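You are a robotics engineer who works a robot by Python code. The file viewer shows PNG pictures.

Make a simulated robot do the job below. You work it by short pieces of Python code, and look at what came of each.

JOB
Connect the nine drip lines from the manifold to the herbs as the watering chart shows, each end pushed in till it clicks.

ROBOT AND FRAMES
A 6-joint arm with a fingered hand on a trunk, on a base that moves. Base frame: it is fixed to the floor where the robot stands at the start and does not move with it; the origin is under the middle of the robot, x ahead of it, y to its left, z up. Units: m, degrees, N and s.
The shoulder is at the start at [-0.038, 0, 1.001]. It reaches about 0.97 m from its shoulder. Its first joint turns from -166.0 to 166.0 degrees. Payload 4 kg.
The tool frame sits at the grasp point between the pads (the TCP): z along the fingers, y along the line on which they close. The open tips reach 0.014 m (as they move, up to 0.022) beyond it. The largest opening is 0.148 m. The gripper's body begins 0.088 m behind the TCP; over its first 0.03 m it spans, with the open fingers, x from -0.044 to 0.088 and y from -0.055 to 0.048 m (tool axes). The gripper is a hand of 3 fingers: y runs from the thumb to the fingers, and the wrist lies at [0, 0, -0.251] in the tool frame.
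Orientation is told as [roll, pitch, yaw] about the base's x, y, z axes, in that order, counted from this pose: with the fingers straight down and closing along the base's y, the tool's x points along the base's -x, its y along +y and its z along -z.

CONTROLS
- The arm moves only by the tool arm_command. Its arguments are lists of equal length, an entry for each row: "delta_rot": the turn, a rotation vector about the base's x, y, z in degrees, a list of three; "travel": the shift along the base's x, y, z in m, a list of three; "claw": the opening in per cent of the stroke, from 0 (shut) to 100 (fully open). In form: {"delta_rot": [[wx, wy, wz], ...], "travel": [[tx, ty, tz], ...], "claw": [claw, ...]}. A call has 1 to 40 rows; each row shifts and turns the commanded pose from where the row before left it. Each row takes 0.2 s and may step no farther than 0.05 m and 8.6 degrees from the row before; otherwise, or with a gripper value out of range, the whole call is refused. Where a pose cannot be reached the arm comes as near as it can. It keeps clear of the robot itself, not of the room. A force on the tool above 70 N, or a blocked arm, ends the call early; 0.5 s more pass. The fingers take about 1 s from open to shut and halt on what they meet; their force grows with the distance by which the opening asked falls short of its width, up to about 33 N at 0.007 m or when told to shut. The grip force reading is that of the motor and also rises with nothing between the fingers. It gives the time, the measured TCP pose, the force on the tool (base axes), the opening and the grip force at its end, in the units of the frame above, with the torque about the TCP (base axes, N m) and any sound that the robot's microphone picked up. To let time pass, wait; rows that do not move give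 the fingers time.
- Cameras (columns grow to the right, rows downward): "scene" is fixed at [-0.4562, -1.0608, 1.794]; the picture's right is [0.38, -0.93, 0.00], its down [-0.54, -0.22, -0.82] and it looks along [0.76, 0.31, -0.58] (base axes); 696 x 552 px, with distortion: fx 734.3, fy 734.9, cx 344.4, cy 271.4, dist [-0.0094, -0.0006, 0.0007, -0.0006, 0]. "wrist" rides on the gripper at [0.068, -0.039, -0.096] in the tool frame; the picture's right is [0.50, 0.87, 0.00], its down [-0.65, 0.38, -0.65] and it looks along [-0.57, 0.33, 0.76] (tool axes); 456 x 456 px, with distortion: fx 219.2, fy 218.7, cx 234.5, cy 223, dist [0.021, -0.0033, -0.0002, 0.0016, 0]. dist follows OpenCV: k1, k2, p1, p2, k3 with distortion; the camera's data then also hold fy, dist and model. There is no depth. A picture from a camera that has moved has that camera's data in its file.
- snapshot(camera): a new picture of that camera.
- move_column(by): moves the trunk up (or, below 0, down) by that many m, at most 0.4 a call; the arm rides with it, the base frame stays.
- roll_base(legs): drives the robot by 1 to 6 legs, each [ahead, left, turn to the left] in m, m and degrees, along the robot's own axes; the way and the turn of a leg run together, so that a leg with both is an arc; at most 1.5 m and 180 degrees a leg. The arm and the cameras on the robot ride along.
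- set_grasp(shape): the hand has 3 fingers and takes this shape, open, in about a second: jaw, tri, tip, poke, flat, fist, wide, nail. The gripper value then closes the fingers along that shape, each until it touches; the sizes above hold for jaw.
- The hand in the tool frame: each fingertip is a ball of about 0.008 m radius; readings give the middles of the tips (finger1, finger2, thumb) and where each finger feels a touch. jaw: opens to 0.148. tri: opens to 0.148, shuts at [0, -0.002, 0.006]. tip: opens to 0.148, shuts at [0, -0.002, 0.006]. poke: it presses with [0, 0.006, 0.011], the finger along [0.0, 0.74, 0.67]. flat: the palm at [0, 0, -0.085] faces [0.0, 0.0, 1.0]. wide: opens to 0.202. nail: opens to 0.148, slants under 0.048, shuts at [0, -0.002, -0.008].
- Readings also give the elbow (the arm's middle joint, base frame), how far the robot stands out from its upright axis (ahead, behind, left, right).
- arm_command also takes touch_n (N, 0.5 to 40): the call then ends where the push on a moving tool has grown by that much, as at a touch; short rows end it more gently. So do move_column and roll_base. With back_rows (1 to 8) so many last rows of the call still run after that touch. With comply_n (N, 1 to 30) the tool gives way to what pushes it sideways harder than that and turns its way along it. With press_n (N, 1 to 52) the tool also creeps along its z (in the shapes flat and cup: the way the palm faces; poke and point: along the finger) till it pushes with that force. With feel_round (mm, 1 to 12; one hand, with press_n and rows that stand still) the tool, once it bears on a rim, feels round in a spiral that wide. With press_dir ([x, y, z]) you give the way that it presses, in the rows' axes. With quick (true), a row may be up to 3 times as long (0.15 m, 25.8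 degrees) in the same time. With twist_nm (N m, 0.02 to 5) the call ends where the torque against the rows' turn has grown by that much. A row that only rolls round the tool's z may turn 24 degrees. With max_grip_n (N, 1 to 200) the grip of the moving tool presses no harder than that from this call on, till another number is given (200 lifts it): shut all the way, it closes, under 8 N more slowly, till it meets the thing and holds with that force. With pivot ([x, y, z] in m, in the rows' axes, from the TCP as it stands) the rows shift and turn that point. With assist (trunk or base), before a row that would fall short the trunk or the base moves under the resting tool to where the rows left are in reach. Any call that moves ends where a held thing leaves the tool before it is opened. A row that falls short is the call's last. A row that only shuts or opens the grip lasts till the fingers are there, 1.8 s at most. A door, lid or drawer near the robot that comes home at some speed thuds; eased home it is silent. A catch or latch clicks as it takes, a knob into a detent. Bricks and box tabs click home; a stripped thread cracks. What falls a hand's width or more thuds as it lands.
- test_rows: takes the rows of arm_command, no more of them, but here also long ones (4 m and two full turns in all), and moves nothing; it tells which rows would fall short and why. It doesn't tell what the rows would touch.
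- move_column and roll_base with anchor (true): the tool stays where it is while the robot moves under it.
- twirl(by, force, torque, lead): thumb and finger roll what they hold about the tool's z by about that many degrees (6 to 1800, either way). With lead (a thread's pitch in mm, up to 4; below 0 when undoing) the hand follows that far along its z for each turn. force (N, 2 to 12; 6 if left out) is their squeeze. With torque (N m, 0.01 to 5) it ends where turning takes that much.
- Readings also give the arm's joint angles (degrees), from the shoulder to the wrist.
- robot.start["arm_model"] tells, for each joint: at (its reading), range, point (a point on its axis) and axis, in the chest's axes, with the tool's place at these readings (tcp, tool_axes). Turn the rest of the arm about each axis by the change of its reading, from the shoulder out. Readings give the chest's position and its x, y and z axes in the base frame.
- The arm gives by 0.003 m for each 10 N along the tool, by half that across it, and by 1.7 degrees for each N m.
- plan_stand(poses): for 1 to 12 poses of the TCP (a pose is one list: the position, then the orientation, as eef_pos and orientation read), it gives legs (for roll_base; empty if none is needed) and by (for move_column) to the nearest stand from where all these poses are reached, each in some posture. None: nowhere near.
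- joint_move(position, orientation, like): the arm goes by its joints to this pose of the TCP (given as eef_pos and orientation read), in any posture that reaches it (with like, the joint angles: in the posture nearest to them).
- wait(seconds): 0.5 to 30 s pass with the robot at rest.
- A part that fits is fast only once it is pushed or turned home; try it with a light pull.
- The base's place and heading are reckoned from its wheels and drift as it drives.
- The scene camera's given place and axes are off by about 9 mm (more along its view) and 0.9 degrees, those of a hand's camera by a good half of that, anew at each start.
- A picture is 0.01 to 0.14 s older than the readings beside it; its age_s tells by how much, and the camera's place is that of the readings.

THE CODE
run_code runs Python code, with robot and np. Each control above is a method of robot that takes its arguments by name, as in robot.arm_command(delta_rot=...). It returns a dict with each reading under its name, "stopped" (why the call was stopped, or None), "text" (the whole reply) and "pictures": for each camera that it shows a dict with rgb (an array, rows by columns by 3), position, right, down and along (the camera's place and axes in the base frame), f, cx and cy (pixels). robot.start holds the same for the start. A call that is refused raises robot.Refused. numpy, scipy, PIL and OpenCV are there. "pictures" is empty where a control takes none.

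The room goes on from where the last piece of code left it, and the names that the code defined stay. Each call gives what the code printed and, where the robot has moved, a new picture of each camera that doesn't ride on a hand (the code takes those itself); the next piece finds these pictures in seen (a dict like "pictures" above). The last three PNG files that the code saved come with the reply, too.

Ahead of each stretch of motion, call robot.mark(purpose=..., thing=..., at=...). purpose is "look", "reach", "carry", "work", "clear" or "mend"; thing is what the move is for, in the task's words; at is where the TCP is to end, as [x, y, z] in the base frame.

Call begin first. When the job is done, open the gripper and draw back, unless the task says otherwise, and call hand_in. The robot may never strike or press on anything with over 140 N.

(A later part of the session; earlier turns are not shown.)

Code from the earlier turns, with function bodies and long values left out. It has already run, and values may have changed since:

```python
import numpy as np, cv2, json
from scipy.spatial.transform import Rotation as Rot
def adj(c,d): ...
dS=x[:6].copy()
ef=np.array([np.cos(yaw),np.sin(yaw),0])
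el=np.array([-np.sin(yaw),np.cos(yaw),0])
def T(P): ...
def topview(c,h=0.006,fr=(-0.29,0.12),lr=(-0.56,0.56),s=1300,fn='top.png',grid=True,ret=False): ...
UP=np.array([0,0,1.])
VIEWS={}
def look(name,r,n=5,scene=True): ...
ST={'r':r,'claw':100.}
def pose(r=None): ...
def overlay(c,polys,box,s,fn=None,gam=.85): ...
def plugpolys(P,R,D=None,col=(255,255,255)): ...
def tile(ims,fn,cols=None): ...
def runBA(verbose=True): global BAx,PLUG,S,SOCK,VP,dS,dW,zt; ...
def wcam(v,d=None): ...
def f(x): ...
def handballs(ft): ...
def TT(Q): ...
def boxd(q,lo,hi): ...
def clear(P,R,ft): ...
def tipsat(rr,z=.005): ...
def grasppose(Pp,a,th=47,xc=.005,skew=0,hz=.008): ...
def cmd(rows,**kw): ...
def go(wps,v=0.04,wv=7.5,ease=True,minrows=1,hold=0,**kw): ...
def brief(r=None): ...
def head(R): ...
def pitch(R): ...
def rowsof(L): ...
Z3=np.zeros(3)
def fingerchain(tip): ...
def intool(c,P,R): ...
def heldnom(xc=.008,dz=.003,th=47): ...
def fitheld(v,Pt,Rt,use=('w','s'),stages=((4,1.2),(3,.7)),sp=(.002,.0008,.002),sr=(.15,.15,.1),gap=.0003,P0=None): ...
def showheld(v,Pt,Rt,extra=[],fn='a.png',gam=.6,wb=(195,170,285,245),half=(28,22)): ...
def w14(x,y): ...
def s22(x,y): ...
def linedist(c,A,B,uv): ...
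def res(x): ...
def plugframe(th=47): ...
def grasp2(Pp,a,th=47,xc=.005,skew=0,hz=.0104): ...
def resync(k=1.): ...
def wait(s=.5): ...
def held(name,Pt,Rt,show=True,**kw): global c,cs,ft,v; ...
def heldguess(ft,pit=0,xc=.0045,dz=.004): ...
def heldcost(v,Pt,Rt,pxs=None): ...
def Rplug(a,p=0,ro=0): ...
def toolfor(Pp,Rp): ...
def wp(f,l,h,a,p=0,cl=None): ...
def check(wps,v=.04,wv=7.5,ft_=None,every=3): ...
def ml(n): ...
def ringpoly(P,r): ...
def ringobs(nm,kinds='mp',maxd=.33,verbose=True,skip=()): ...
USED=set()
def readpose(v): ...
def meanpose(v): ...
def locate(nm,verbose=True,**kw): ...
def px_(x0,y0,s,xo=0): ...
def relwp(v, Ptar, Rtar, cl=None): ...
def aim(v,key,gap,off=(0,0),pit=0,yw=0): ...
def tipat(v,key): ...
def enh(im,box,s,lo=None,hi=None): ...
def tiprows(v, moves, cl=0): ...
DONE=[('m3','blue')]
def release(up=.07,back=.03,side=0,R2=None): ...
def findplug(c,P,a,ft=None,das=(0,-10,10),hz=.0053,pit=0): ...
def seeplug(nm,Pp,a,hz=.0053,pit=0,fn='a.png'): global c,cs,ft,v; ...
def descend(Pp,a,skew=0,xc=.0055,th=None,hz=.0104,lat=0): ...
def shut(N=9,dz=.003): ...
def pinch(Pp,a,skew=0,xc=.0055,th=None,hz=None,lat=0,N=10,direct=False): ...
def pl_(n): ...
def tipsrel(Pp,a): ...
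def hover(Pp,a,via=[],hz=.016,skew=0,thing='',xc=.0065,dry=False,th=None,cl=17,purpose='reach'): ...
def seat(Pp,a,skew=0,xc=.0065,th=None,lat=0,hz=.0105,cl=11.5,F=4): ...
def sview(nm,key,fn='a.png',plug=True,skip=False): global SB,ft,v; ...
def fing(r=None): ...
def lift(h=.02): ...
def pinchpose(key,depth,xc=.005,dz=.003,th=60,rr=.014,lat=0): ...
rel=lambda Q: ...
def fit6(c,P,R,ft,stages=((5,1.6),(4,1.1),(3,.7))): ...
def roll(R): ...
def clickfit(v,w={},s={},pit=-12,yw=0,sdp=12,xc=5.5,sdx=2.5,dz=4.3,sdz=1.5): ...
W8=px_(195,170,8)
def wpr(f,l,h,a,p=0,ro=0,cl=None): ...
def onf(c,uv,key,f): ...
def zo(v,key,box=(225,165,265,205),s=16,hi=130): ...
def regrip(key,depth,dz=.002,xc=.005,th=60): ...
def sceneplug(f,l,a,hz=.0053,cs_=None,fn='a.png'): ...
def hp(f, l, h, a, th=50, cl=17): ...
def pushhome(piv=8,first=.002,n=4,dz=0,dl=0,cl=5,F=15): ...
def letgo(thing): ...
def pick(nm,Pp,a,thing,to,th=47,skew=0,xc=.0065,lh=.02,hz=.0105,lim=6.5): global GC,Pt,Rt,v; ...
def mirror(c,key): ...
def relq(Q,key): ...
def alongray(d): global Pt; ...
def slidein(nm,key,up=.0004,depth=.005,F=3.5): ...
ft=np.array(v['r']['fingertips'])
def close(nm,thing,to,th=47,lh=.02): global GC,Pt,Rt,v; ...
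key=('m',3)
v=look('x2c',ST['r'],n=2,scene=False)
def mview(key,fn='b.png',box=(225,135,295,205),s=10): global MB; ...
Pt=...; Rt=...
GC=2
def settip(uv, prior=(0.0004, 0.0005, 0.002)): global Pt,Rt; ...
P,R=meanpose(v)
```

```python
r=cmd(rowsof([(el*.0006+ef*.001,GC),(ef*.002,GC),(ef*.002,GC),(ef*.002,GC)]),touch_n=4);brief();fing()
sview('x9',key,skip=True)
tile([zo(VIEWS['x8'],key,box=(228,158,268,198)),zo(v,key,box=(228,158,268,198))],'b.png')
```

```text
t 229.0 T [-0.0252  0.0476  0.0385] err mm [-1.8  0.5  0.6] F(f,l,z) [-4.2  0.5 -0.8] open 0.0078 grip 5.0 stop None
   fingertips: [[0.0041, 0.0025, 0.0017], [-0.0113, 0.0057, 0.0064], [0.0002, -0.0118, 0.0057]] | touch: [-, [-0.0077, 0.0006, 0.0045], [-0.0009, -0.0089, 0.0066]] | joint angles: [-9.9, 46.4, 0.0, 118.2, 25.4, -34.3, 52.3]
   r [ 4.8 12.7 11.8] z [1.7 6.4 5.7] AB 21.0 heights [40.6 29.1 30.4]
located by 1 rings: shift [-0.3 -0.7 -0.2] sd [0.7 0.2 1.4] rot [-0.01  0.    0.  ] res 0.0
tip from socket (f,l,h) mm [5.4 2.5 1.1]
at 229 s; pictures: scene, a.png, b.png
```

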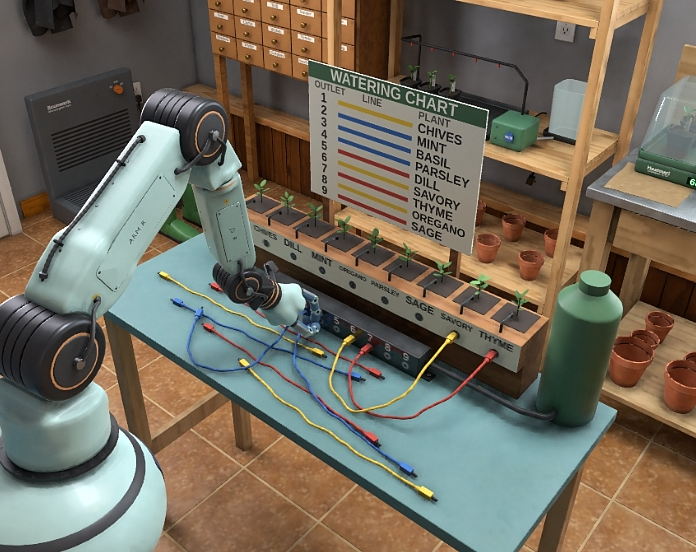

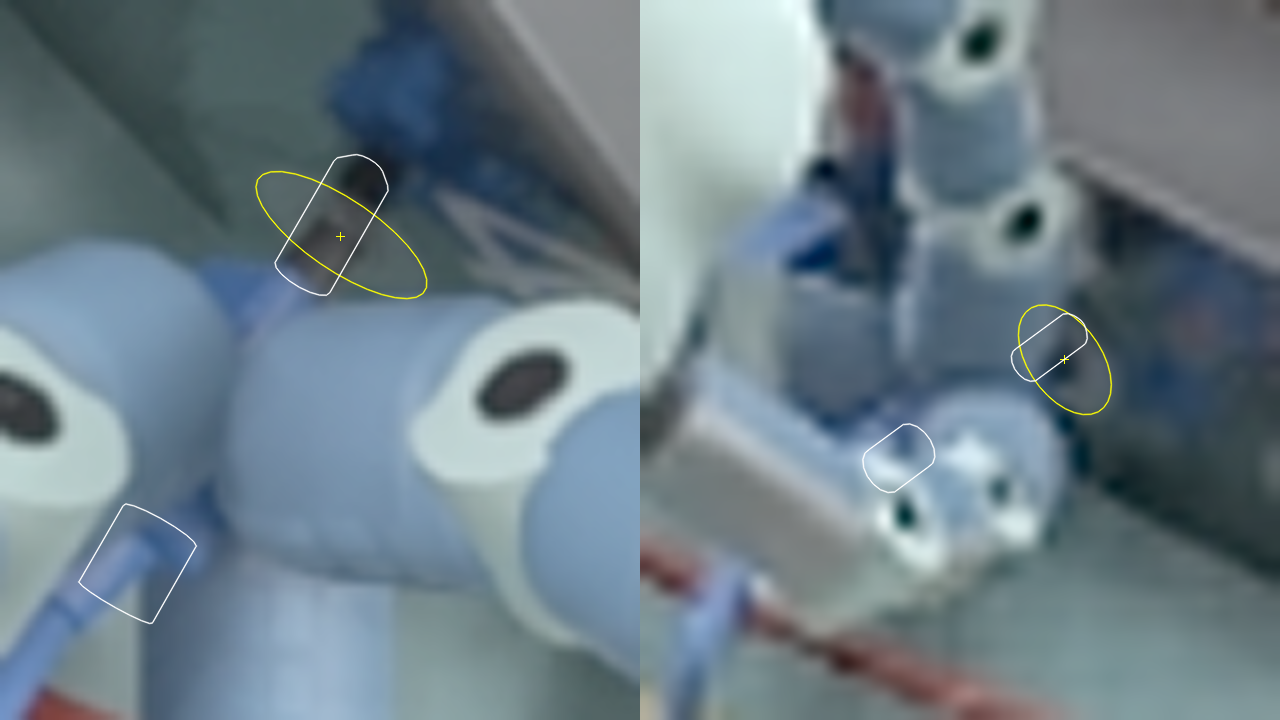

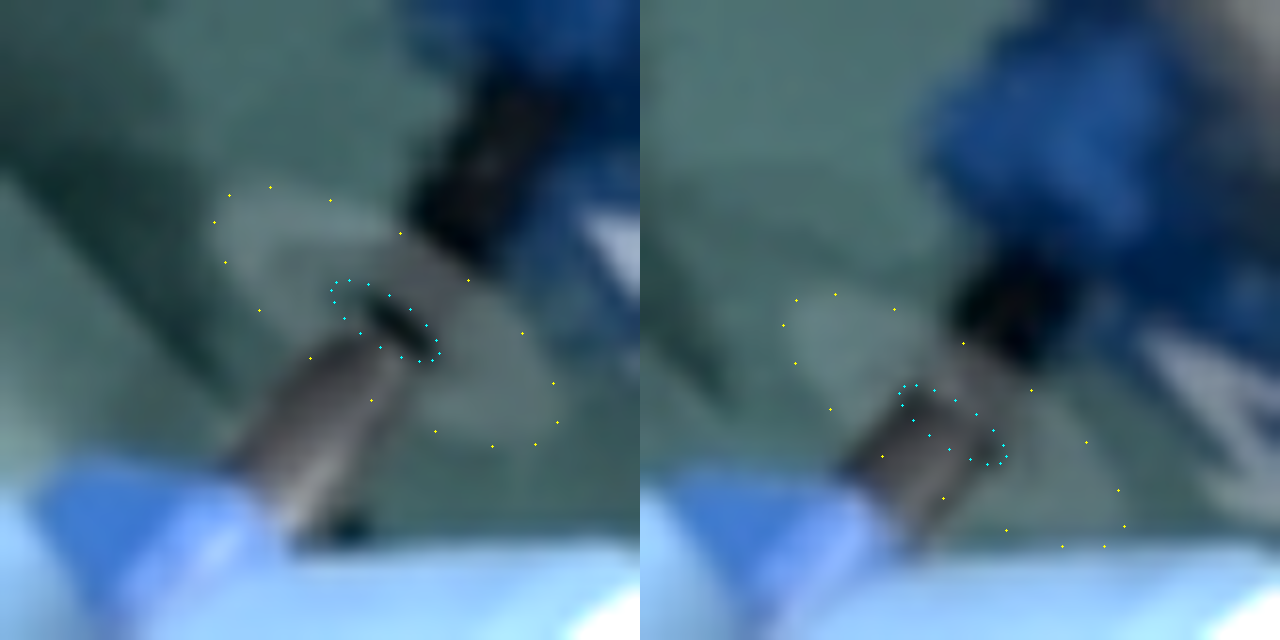

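```python
r=pushhome(piv=5,dz=-.002,dl=-.001,n=3,first=.002,cl=GC)
sview('x10',key,skip=True,plug=False)
P,R=meanpose(v);print('tips rel socket',((TT(P+ft@R.T)-T(SOCK[key]))*1e3).round(1))
topview(adj(v['s'],dS),fn='top.png')
```

```text
t 230.5 T [-0.0168  0.0485  0.0366] err mm [-2.9  2.9  0.7] F(f,l,z) [-6.7  2.   7.1] open 0.0074 grip 16.2 stop None
   fingertips: [[0.0002, -0.0006, 0.0005], [-0.0056, 0.0069, 0.0039], [0.0003, -0.009, 0.0034]] | touch: [-, -, [-0.0021, -0.0081, 0.0106]] | joint angles: [-10.2, 48.7, 0.0, 118.1, 23.2, -41.2, 55.3]
   r [-0.1  8.9  9. ] z [0.5 3.9 3.4] AB 17.0 heights [36.2 32.9 31.2]
located by 2 rings: shift [ 0.6 -1.   0.5] sd [0.1 0.1 0.2] rot [-0.03  0.02  0.03] res 0.1
tip from socket (f,l,h) mm [16.4  1.9  3.6]
tips rel socket [[-15.1   2.5  15.4]
 [-15.1  -7.   12.1]
 [-14.4   9.8  10.4]]
at 231 s; pictures: scene, a.png, top.png
```

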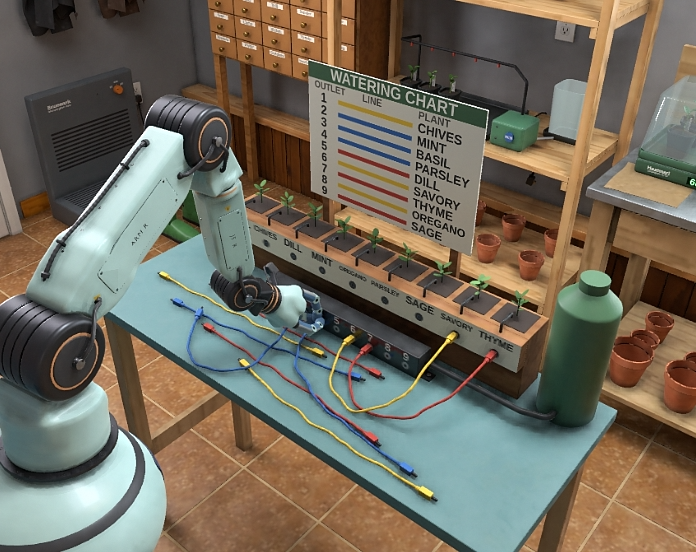

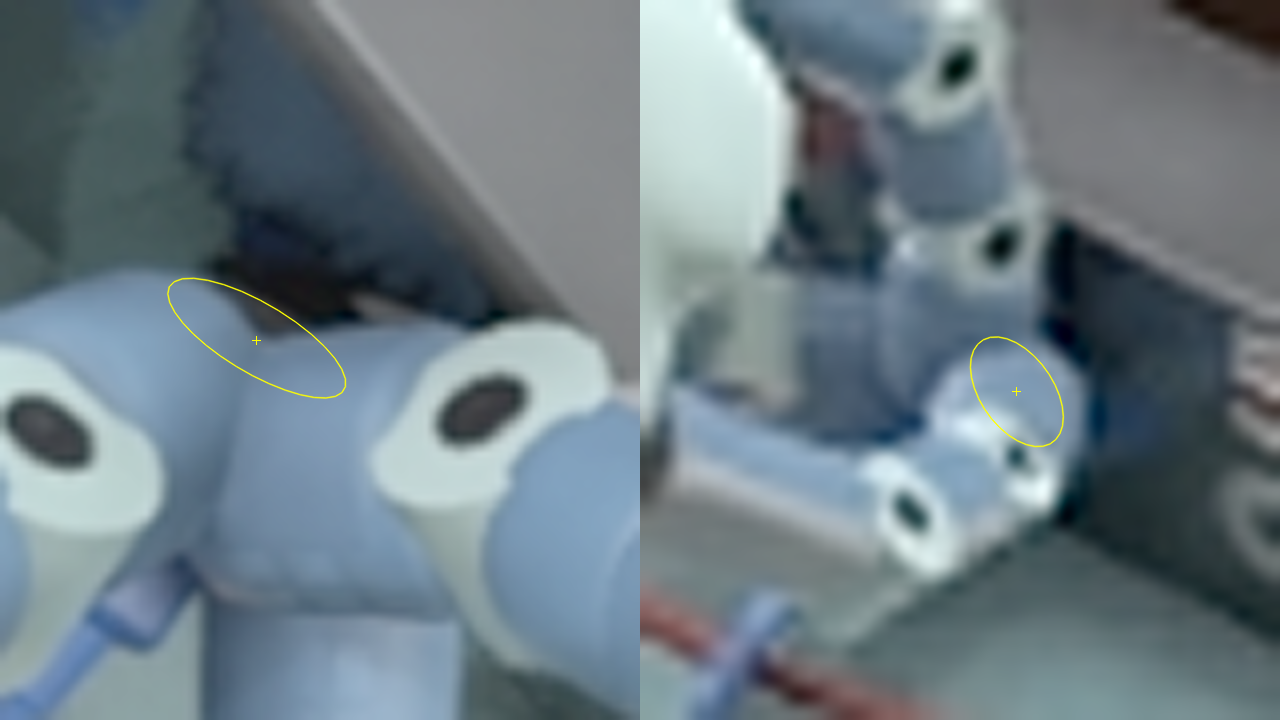

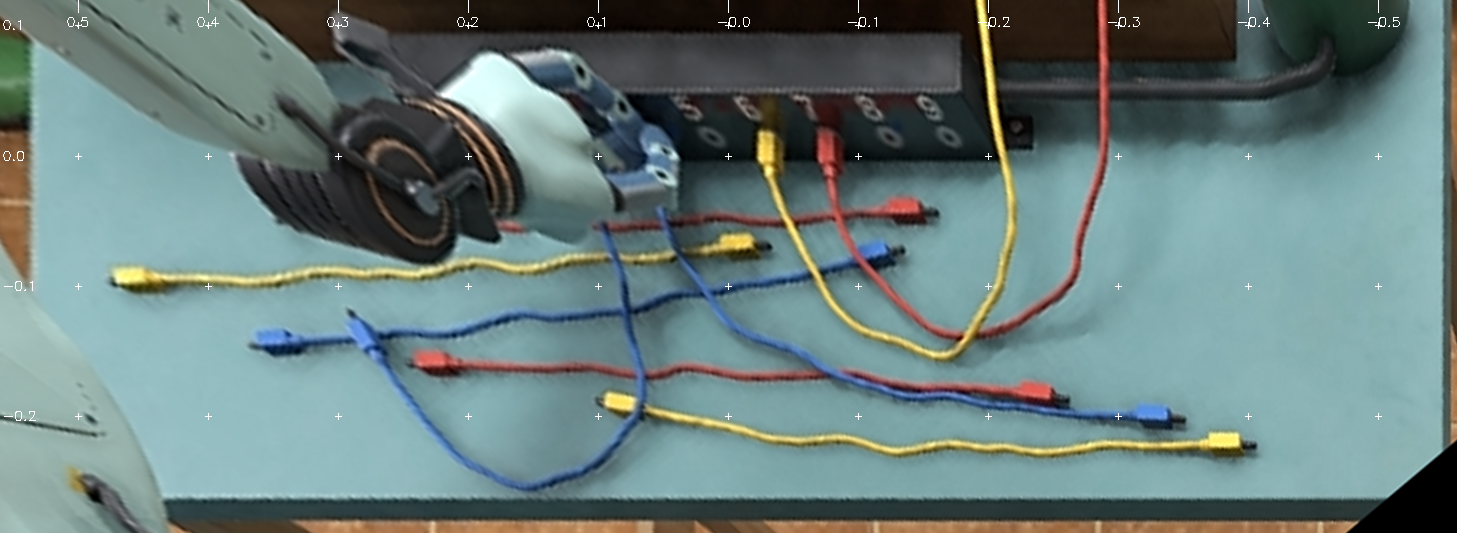

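```python
robot.mark(purpose='mend',thing='blue line at outlet 4',at=list(ST['cmd'][0]-ef*.012))
r=cmd(rowsof([(UP*.003-ef*.0015,GC),(UP*.002-ef*.002,GC),(-ef*.006,14.5),(-ef*.003,14.5),(Z3,14.5)]));brief();fing()
sview('x11',key,skip=True,plug=False)
P,R=meanpose(v);print('tips rel socket',((TT(P+ft@R.T)-T(SOCK[key]))*1e3).round(1))
```

```text
t 232.0 T [-0.0252  0.0469  0.0397] err mm [ 0.5  0.1 -1.2] F(f,l,z) [ 0.2 -0.7 -0.8] open 0.0205 grip 0.1 stop None
   fingertips: [[0.0159, 0.0088, 0.0056], [-0.0161, 0.0091, 0.0054], [0.0003, -0.0172, 0.0055]] | touch: [[0.0231, 0.0079, 0.0111], -, -] | joint angles: [-10.4, 47.8, 0.0, 120.2, 23.0, -42.5, 56.0]
   r [18.2 18.5 17.2] z [5.6 5.4 5.5] AB 31.0 heights [49.5 29.  29.9]
located by 3 rings: shift [-0.1 -0.9  0.8] sd [0.1 0.1 0.3] rot [ 0.   -0.02 -0.05] res 0.3
tip from socket (f,l,h) mm [6.8 1.1 6.7]
tips rel socket [[ -9.   -1.5  28.6]
 [-30.1 -14.1   8.1]
 [-23.9  16.3   9. ]]
at 232 s; pictures: scene, a.png
```

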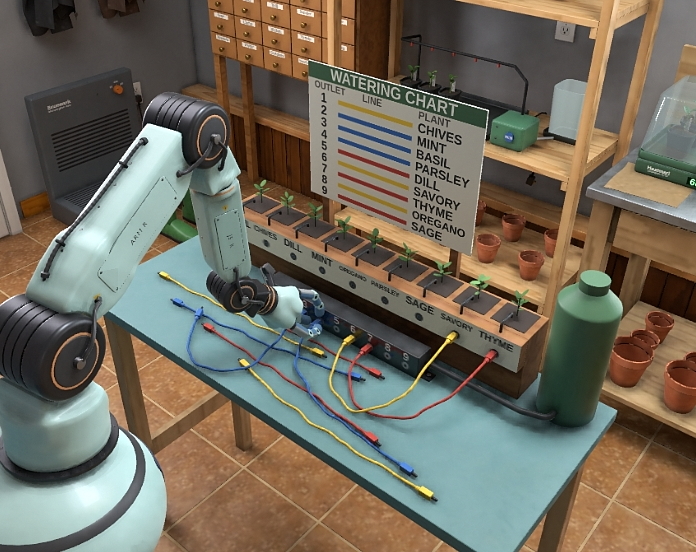

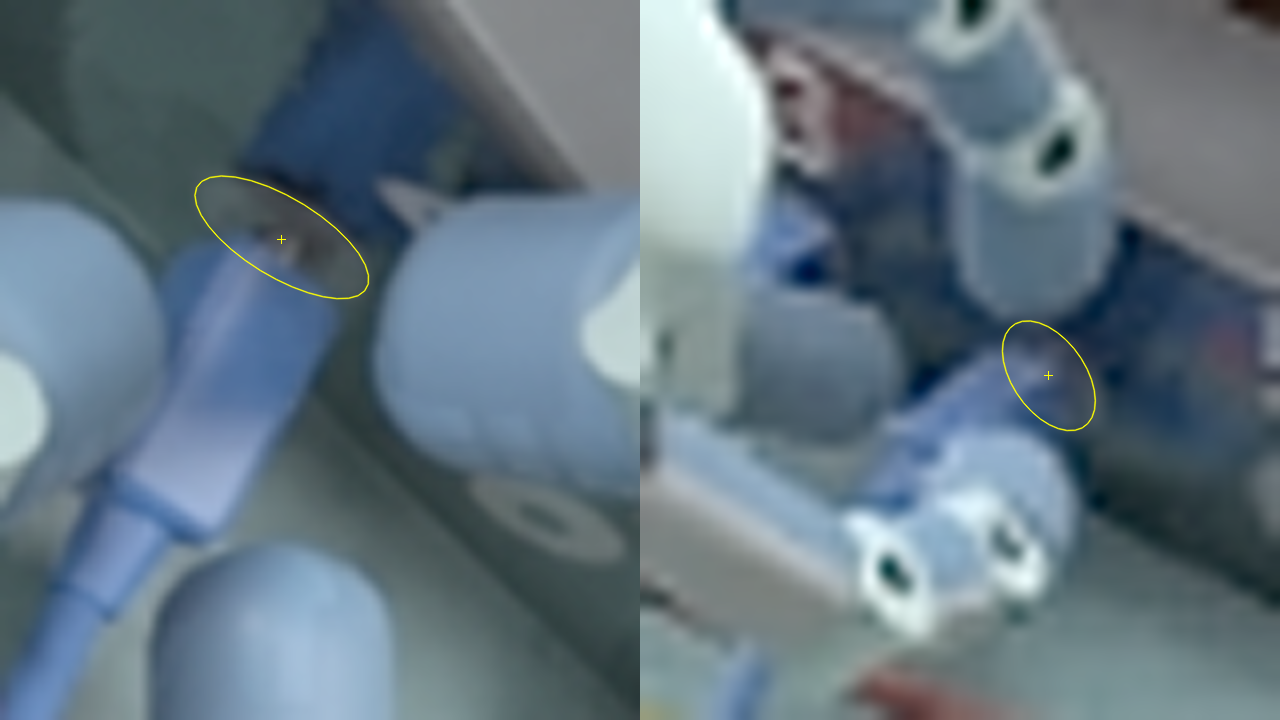

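```python
def regrip(key,depth,dz=.002,xc=.005,th=60,lat=0):
    w=relwp(v,*pinchpose(key,depth,xc=xc,dz=dz,th=th,lat=lat));Pc,Rc_=ST['cmd']
    d=w[0]-Pc;wr=Rot.from_matrix(w[1]@Rc_.T).as_rotvec(degrees=True);print('move',(np.c_[ef,el,UP].T@d*1e3).round(1),wr.round(1))
    n=max(2,int(np.ceil(np.linalg.norm(wr)/6)))
    r=cmd(rowsof([(d/n,14.5,wr/n)]*n));brief();fing();return r
r=regrip(key,.005,dz=.0015,xc=.004)
sview('x12',key,plug=False,skip=True)
P,R=meanpose(v);print('tips rel socket',((TT(P+ft@R.T)-T(SOCK[key]))*1e3).round(1))
```

```text
move [-1.6 -1.3 -8.5] [ -3.9 -11.3   9.9]
t 233.0 T [-0.0269  0.0459  0.0322] err mm [ 0.5  0.4 -0.2] F(f,l,z) [ 0.2  0.2 -0.1] open 0.0212 grip 0.1 stop None
   fingertips: [[0.0159, 0.0088, 0.0056], [-0.0161, 0.0091, 0.0054], [0.0003, -0.0172, 0.0055]] | joint angles: [-6.0, 54.6, 0.0, 123.3, 5.5, -63.4, 61.0]
   r [18.2 18.5 17.2] z [5.6 5.4 5.5] AB 31.0 heights [45.1 21.1 22.5]
located by 3 rings: shift [-0.2 -0.3  0.9] sd [0.2 0.1 0.3] rot [-0.07 -0.   -0.05] res 0.3
tip from socket (f,l,h) mm [6.2 5.1 6. ]
tips rel socket [[-13.1  -0.3  24.3]
 [-27.2 -16.    0.3]
 [-26.5  14.9   1.8]]
at 233 s; pictures: scene, a.png
```

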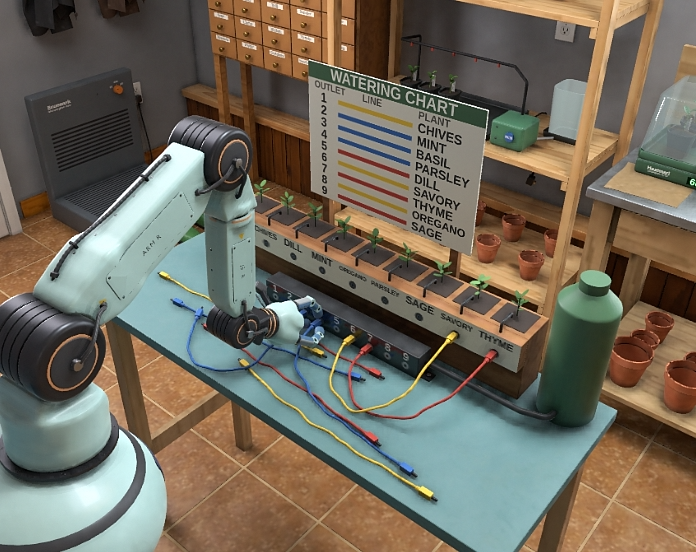

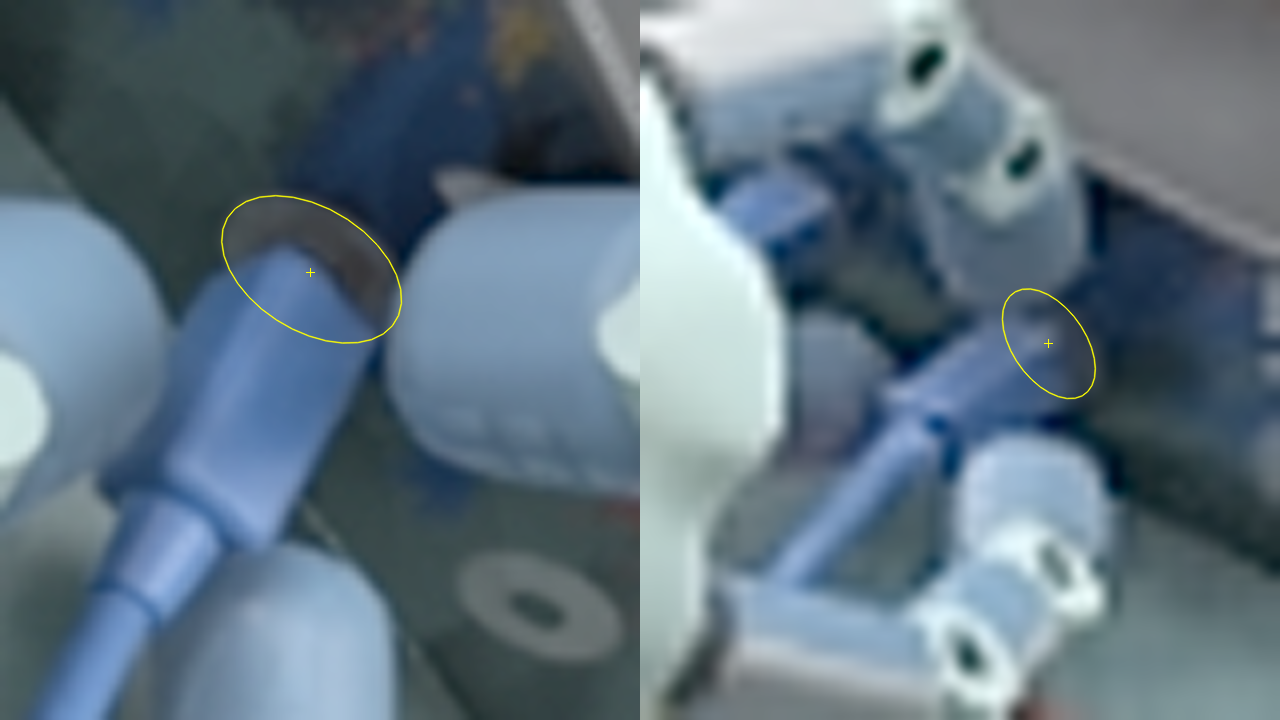

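```python
robot.mark(purpose='work',thing='blue line into outlet 4',at=list(SOCK[key]-ef*.018+UP*.01))
r=cmd(rowsof([(ef*.003-UP*.0008,12),(ef*.0012-UP*.0008,9),(Z3,5.5),(Z3,5.5)]),max_grip_n=14);brief();fing()
if 'snap' not in r['text']: r=cmd(rowsof([(ef*.003,5.5)]*3),touch_n=15);brief();fing()
sview('x13',key,plug=False,skip=True)
P,R=meanpose(v);print('tips rel socket',((TT(P+ft@R.T)-T(SOCK[key]))*1e3).round(1))
```

```text
t 234.2 T [-0.023   0.046   0.0299] err mm [ 0.2  0.5 -0.9] F(f,l,z) [-0.6  0.4  2.2] open 0.0149 grip 14.1 stop None
   fingertips: [[0.0082, 0.0053, 0.0027], [-0.0087, 0.0074, 0.004], [0.0003, -0.0132, 0.0052]] | touch: [[0.0032, 0.0067, 0.0113], [-0.0063, 0.0034, 0.0039], [-0.0028, -0.0087, 0.0037]] | joint angles: [-5.7, 55.3, 0.0, 122.3, 4.7, -63.1, 61.0]
   r [ 9.8 11.4 13.2] z [2.7 4.  5.2] AB 22.5 heights [37.  24.4 22.1]
t 235.2 T [-0.0183  0.0464  0.0307] err mm [-3.7  2.2 -0.1] F(f,l,z) [-7.7  0.4  3.4] open 0.0153 grip 13.9 stop None
   fingertips: [[0.0063, 0.0041, 0.0023], [-0.0087, 0.0074, 0.004], [-0.0003, -0.0121, 0.0051]] | touch: [[0.0029, 0.0069, 0.0098], [-0.0075, 0.0037, 0.0047], [-0.0021, -0.0079, 0.004]] | joint angles: [-5.7, 55.1, 0.0, 121.5, 4.7, -61.9, 60.9] | heard: snap
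   r [ 7.5 11.4 12.1] z [2.3 4.  5.1] AB 21.3 heights [36.  25.2 22.9]
located by 4 rings: shift [-0.7 -1.1  0.4] sd [0.2 0.1 0.2] rot [-0.03 -0.03 -0.06] res 0.4
tip from socket (f,l,h) mm [14.4  6.1  3.7]
tips rel socket [[-13.   -0.2  14.5]
 [-17.2 -10.3   3.7]
 [-17.6  10.8   1.4]]
at 235 s; pictures: scene, a.png
```

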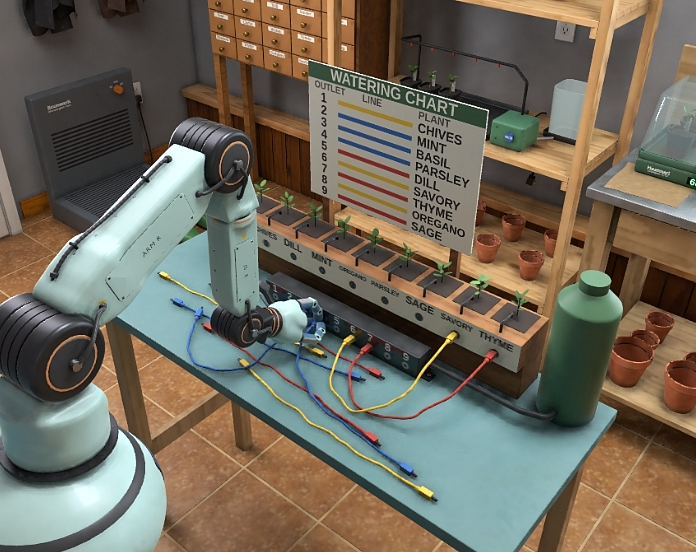

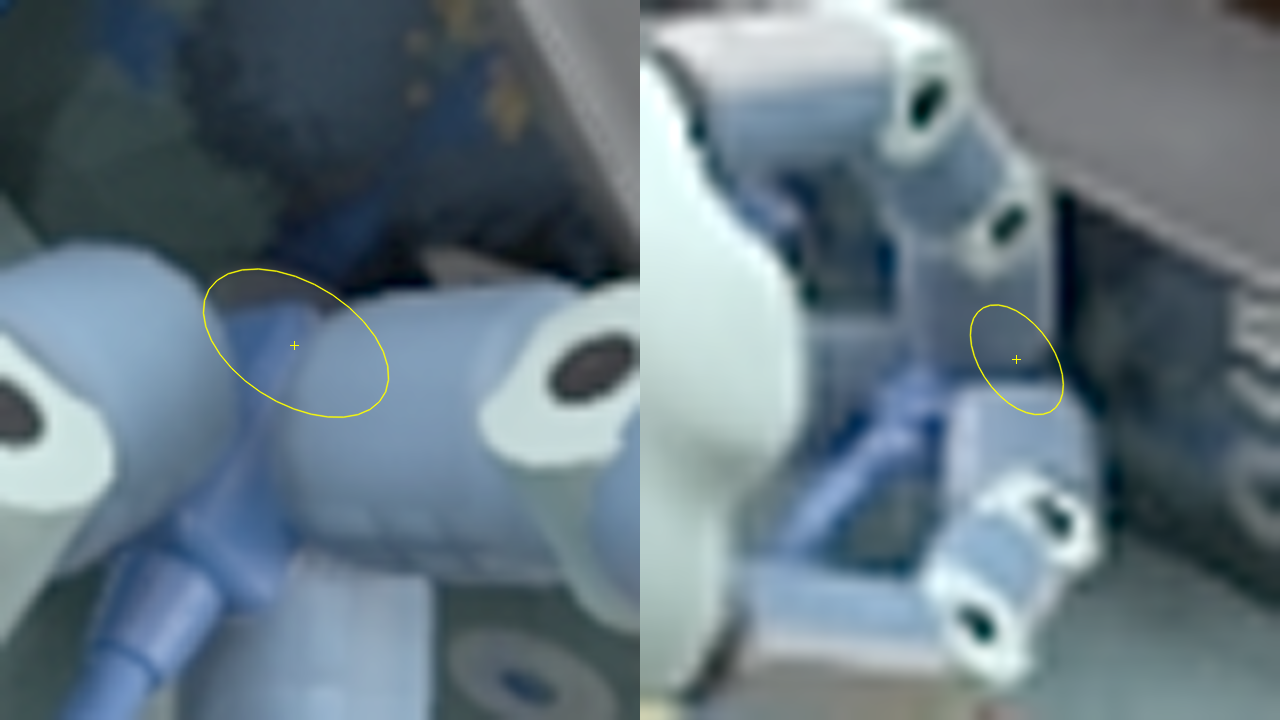

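```python
USED.add(key);DONE.append('outlet 4 blue')
def letgo(thing):
    robot.mark(purpose='clear',thing=thing,at=list(ST['cmd'][0]-ef*.02+UP*.04))
    P,R=pose(ST['r']);back=max(0,(ST['cmd'][0]-P)@ef)
    r=cmd(rowsof([(-ef*(back+.0003),ST['claw']),(-ef*.001,13),(-ef*.003,13),(-ef*.005,13),(-ef*.004,15.5)]));brief();fing();return r
Pp,a=sceneplug(-.16,.223,90,cs_=adj(v['s'],dS),fn='b.png');a-=3
Pp=Pp+el*.002-ef*.001
via=[hp(-.04,.046,.06,3,57,16),hp(-.12,.13,.11,48,54)]
r=letgo('blue line at outlet 4')
hover(Pp,a,via=via,th=53,thing='left plug of a red line (line 9)',hz=.014)
Pp,a=seeplug('y1',Pp,a);q=tipsrel(Pp,a)
```

```text
plug [-0.1594  0.2252  0.0053] head 87.7 e 15.5
t 236.5 T [-0.0305  0.0457  0.0303] err mm [ 1.2 -0.  -0.5] F(f,l,z) [ 0.4 -0.2 -0.7] open 0.0232 grip 0.0 stop None
   fingertips: [[0.0175, 0.0105, 0.0057], [-0.0163, 0.0101, 0.0052], [-0.0003, -0.0206, 0.0058]] | joint angles: [-5.7, 55.1, 0.0, 123.6, 4.7, -64.1, 61.1]
   r [20.4 19.2 20.6] z [5.7 5.2 5.8] AB 34.6 heights [45.  19.5 18.6]
rows 15 min [ -5.  36.   0. 114. -93. -61.  61.] max [  4.  52.   0. 135.   3. -51.  76.] step 9.5 ikerr 0.0000 {'man': (11.5, 'f12', 1), 'table': (13.1, 'f22', 15)}
at grasp {'table': (np.float64(0.3), 'f22')}
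t 239.9 T [-0.1602  0.2218  0.0334] err mm [-0.1 -0.9 -0.7] F(f,l,z) [ 0.4 -0.2 -0.4] open 0.0251 grip 0.1 stop None
   fingertips: [[0.0175, 0.0105, 0.0057], [-0.0182, 0.011, 0.0056], [-0.0001, -0.0211, 0.0055]] | joint angles: [-2.4, 52.2, 0.0, 113.9, -89.4, -52.3, 71.8]
plug [-0.1598  0.2269  0.0053] head 90.9 e 8.7 shift [ 0.6 -0.3  0. ]
tips rel plug [[11.7, -1.6, 41.4], [-8.7, -17.2, 16.6], [-4.8, 19.4, 17.1]]
at 240 s; pictures: scene, b.png, a.png
```

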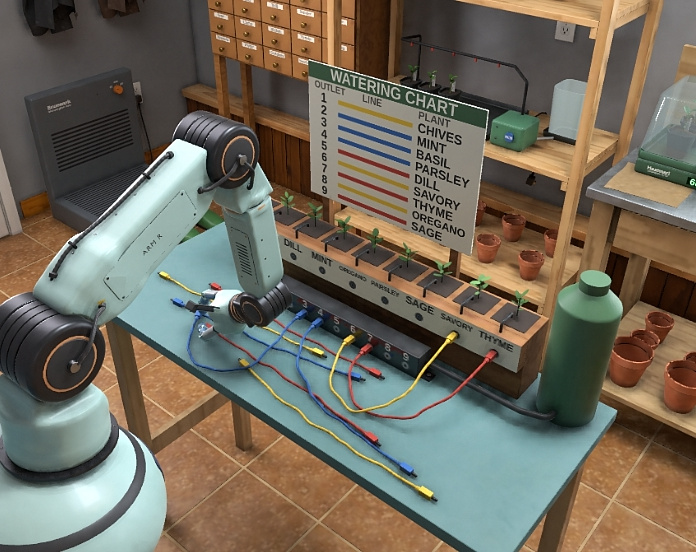

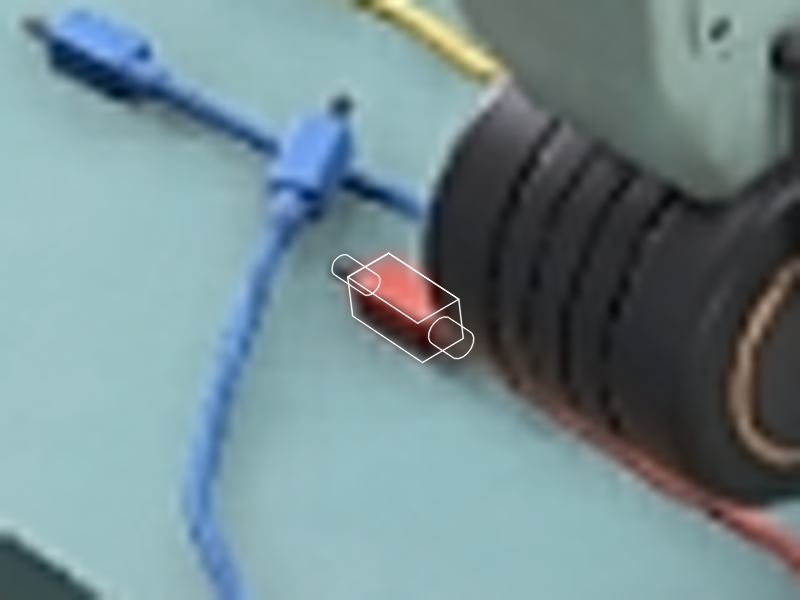

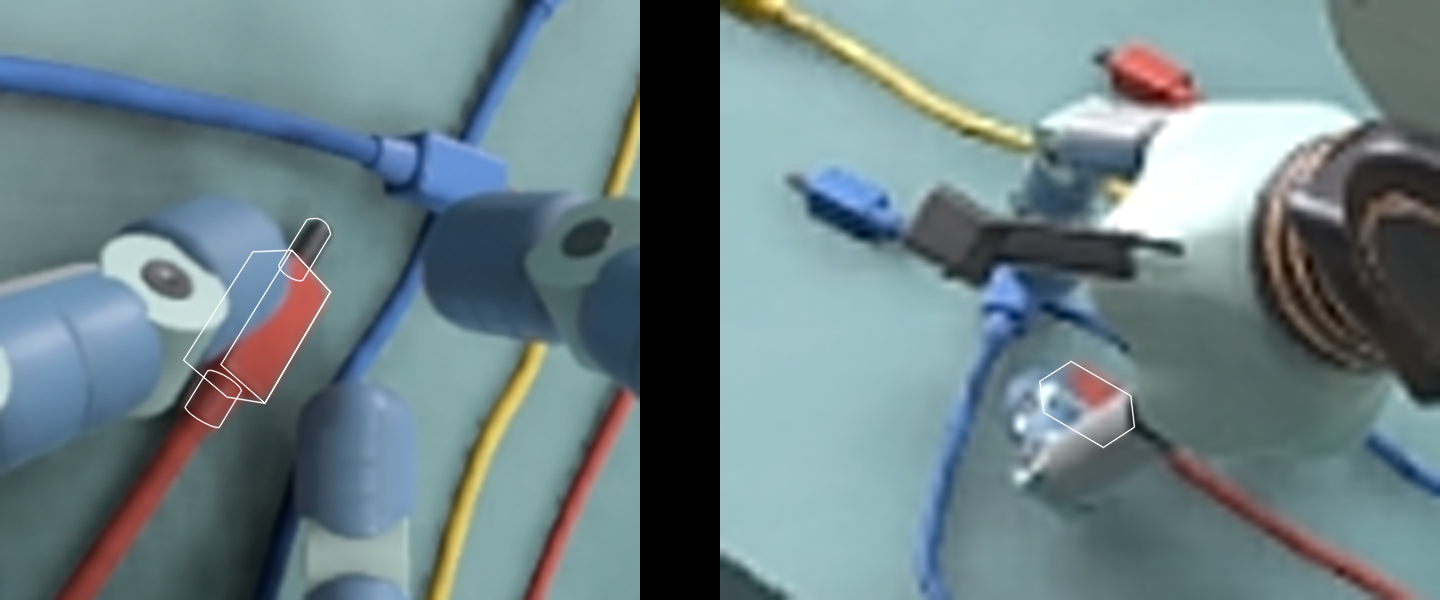

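```python
def pick(nm,Pp,a,thing,to,th=47,skew=0,xc=.0065,lh=.02,hz=.0100,lim=6.5):
    global v,Pt,Rt,GC
    resync();GC=2
    r=seat(Pp,a,th=th,skew=skew,cl=12.5,xc=xc,hz=hz);fing()
    v=look(nm+'a',ST['r'],n=2,scene=False);q=tipsrel(Pp,a)
    if not(q[1:,2].max()<lim and abs(q[1,1]+q[2,1])<5.5):
        print('NOT SEATED');overlay(wcam(v),plugpolys(Pp,Rplug(a)),(170,150,300,270),6,'a.png');return False
    return close(nm,thing,to,th,lh)
def close(nm,thing,to,th=47,lh=.02):
    global v,Pt,Rt,GC
    r=cmd(rowsof([(-UP*.0008,GC),(-UP*.0008,GC),(-UP*.0006,GC),(Z3,GC),(Z3,GC)]),max_grip_n=5);brief();fing()
    robot.mark(purpose='carry',thing=thing,at=list(SOCK[to]-ef*.03+UP*.01))
    r=lift(lh)
    Pt,Rt=heldguess(r['fingertips'],47-th,.006,.0052);Pt,Rt=held(nm+'b',Pt,Rt,sp=(.002,.001,.001),sr=(.05,.3,.1));return True
key=('m',8)
pick('y2',Pp,a,'red line to outlet 9',key,th=53)
```

```text
t 242.6 T [-0.1592  0.2217  0.0209] err mm [0. 0. 0.] F(f,l,z) [-1.7 -0.7  3.4] open 0.0179 grip 0.1 stop None
   fingertips: [[0.0147, 0.0073, 0.0057], [-0.0129, 0.0079, 0.006], [0.0002, -0.0177, 0.0063]] | joint angles: [-2.2, 55.0, 0.0, 108.6, -97.2, -53.3, 74.7]
   r [16.4 15.1 17.7] z [5.7 6.  6.3] AB 28.8 heights [30.6 11.3 10.4]
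tips rel plug [[9.6, 0.6, 24.7], [-4.5, -13.2, 5.5], [-4.9, 15.5, 4.6]]
t 244.0 T [-0.1596  0.2226  0.0187] err mm [-0.1  1.   0. ] F(f,l,z) [-0.5 -0.9  2.1] open 0.0088 grip 5.0 stop None
   fingertips: [[0.0049, 0.0032, 0.002], [-0.0091, 0.0103, 0.0063], [-0.0002, -0.0128, 0.007]] | touch: [[0.0002, 0.0042, 0.0092], [-0.0066, 0.0036, 0.0058], [-0.0019, -0.0064, 0.0064]] | joint angles: [-2.2, 55.4, 0.0, 108.3, -97.2, -53.4, 74.7]
   r [ 5.8 13.7 12.8] z [2.  6.3 7. ] AB 24.8 heights [22.2 12.5  9.4]
t 245.2 T [-0.159   0.2228  0.0359] err mm [ 0.6  1.  -2.8] F(f,l,z) [ 0.6 -1.  -0.2] open 0.0087 grip 4.9 stop None
   fingertips: [[0.0049, 0.0032, 0.002], [-0.0091, 0.0103, 0.0063], [-0.0002, -0.0128, 0.007]] | touch: [[0.0001, 0.004, 0.0076], [-0.0074, 0.0041, 0.0053], [-0.0022, -0.0073, 0.0056]] | joint angles: [-2.3, 52.7, 0.0, 109.7, -97.9, -53.5, 76.2]
   r [ 5.8 13.7 12.8] z [2.  6.3 7. ] AB 24.8 heights [39.4 29.7 26.6]
fit e 14.6 [-0.504   0.2977] in hand [ 7.8 -2.7 -3.5] rpy [ 1.5 13.1 -0.5] tips [ -3.7   2.3  16.5  -4.2 -10.9   7.   -5.7  13.5   3.1]
held at [-0.1571  0.2302  0.0222] head 90.0 pitch -7.1 roll 1.5
at 245 s; pictures: scene, a.png
```

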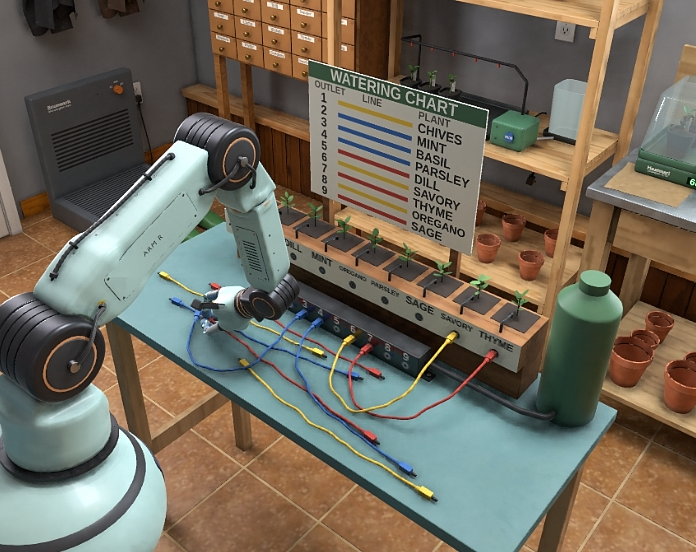

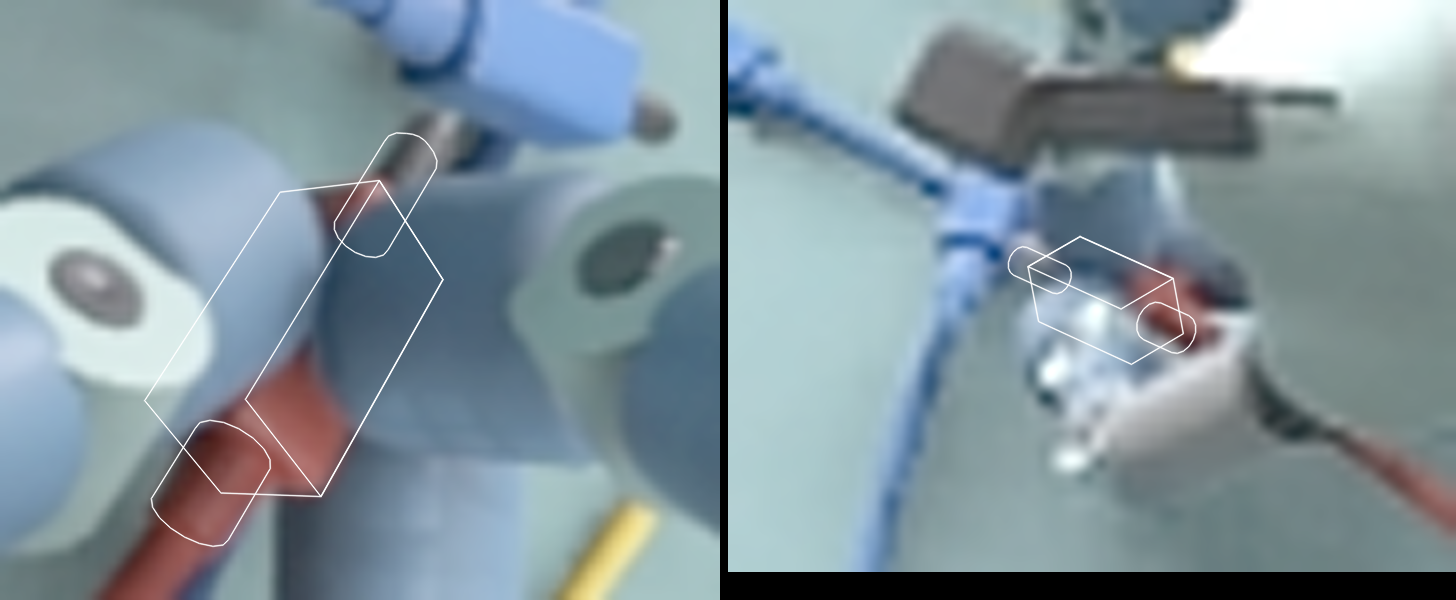

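```python
resync()
Pt,Rt=clickfit(v,w=dict(tip=W8(428,138),rel=W8(178,530),rrt=W8(322,488),rlt=W8(245,402),flt=W8(385,185)),xc=6,sdx=1.5,pit=-6,sdp=6,dz=5.3,sdz=.7)
up1=[wpr(-.16,.265,.12,80,12),wpr(-.15,.275,.30,50,32),wpr(-.125,.23,.50,15,42)]
rows=check(up1,v=.04)
```

```text
xc,lat,dz,yaw,pitch,roll [ 7.  -1.3  4.9  3.8 -5.9  1. ] res [ 0.7 -0.6 -0.6  0.6  0.   0.2 -0.1  0.5  1.3 -1.3 -0.8  0.1 -0.7  0.7 -0.  -0.7]
rows 14 min [-40.  -5.   0. 112. -93. -79.  41.] max [ -3.  51.   0. 149.  31. -55.  75.] step 12.4 ikerr 0.0000 {}
at 245 s; pictures: none, as the robot has not moved
```

```python
robot.mark(purpose='carry',thing='red line to outlet 9 (drawn out from under the blue lines)',at=list(up1[-1][0]))
r=go(up1,v=.032);brief();fing()
v=look('y3',ST['r'],n=3);cs=adj(v['s'],dS);topview(cs,fn='top.png')
showheld(v,Pt,Rt)
```

```text
t 247.9 T [-0.156   0.2653  0.3249] err mm [  -5.4   39.7 -179.7] F(f,l,z) [-0.5  0.9 -0.2] open 0.0087 grip 5.2 stop None
   fingertips: [[0.0049, 0.0032, 0.002], [-0.0091, 0.0103, 0.0063], [-0.0002, -0.0128, 0.007]] | touch: [[0.0001, 0.0041, 0.0082], [-0.0078, 0.0037, 0.0057], [-0.0019, -0.0072, 0.0059]] | joint angles: [-17.8, 19.3, 0.0, 146.8, -27.5, -77.5, 64.4] | out of reach, approached as far as the arm can: row 11 (row 11: joint 3 at its end (1 is at the shoulder); short by 0.031 m and 6.0 degrees)
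   r [ 5.8 13.7 12.8] z [2.  6.3 7. ] AB 24.8 heights [330.6 321.3 318.3]
held at [-0.1454  0.2732  0.3183] head 47.8 pitch 33.0 roll -0.5
at 248 s; pictures: scene, top.png, a.png
```

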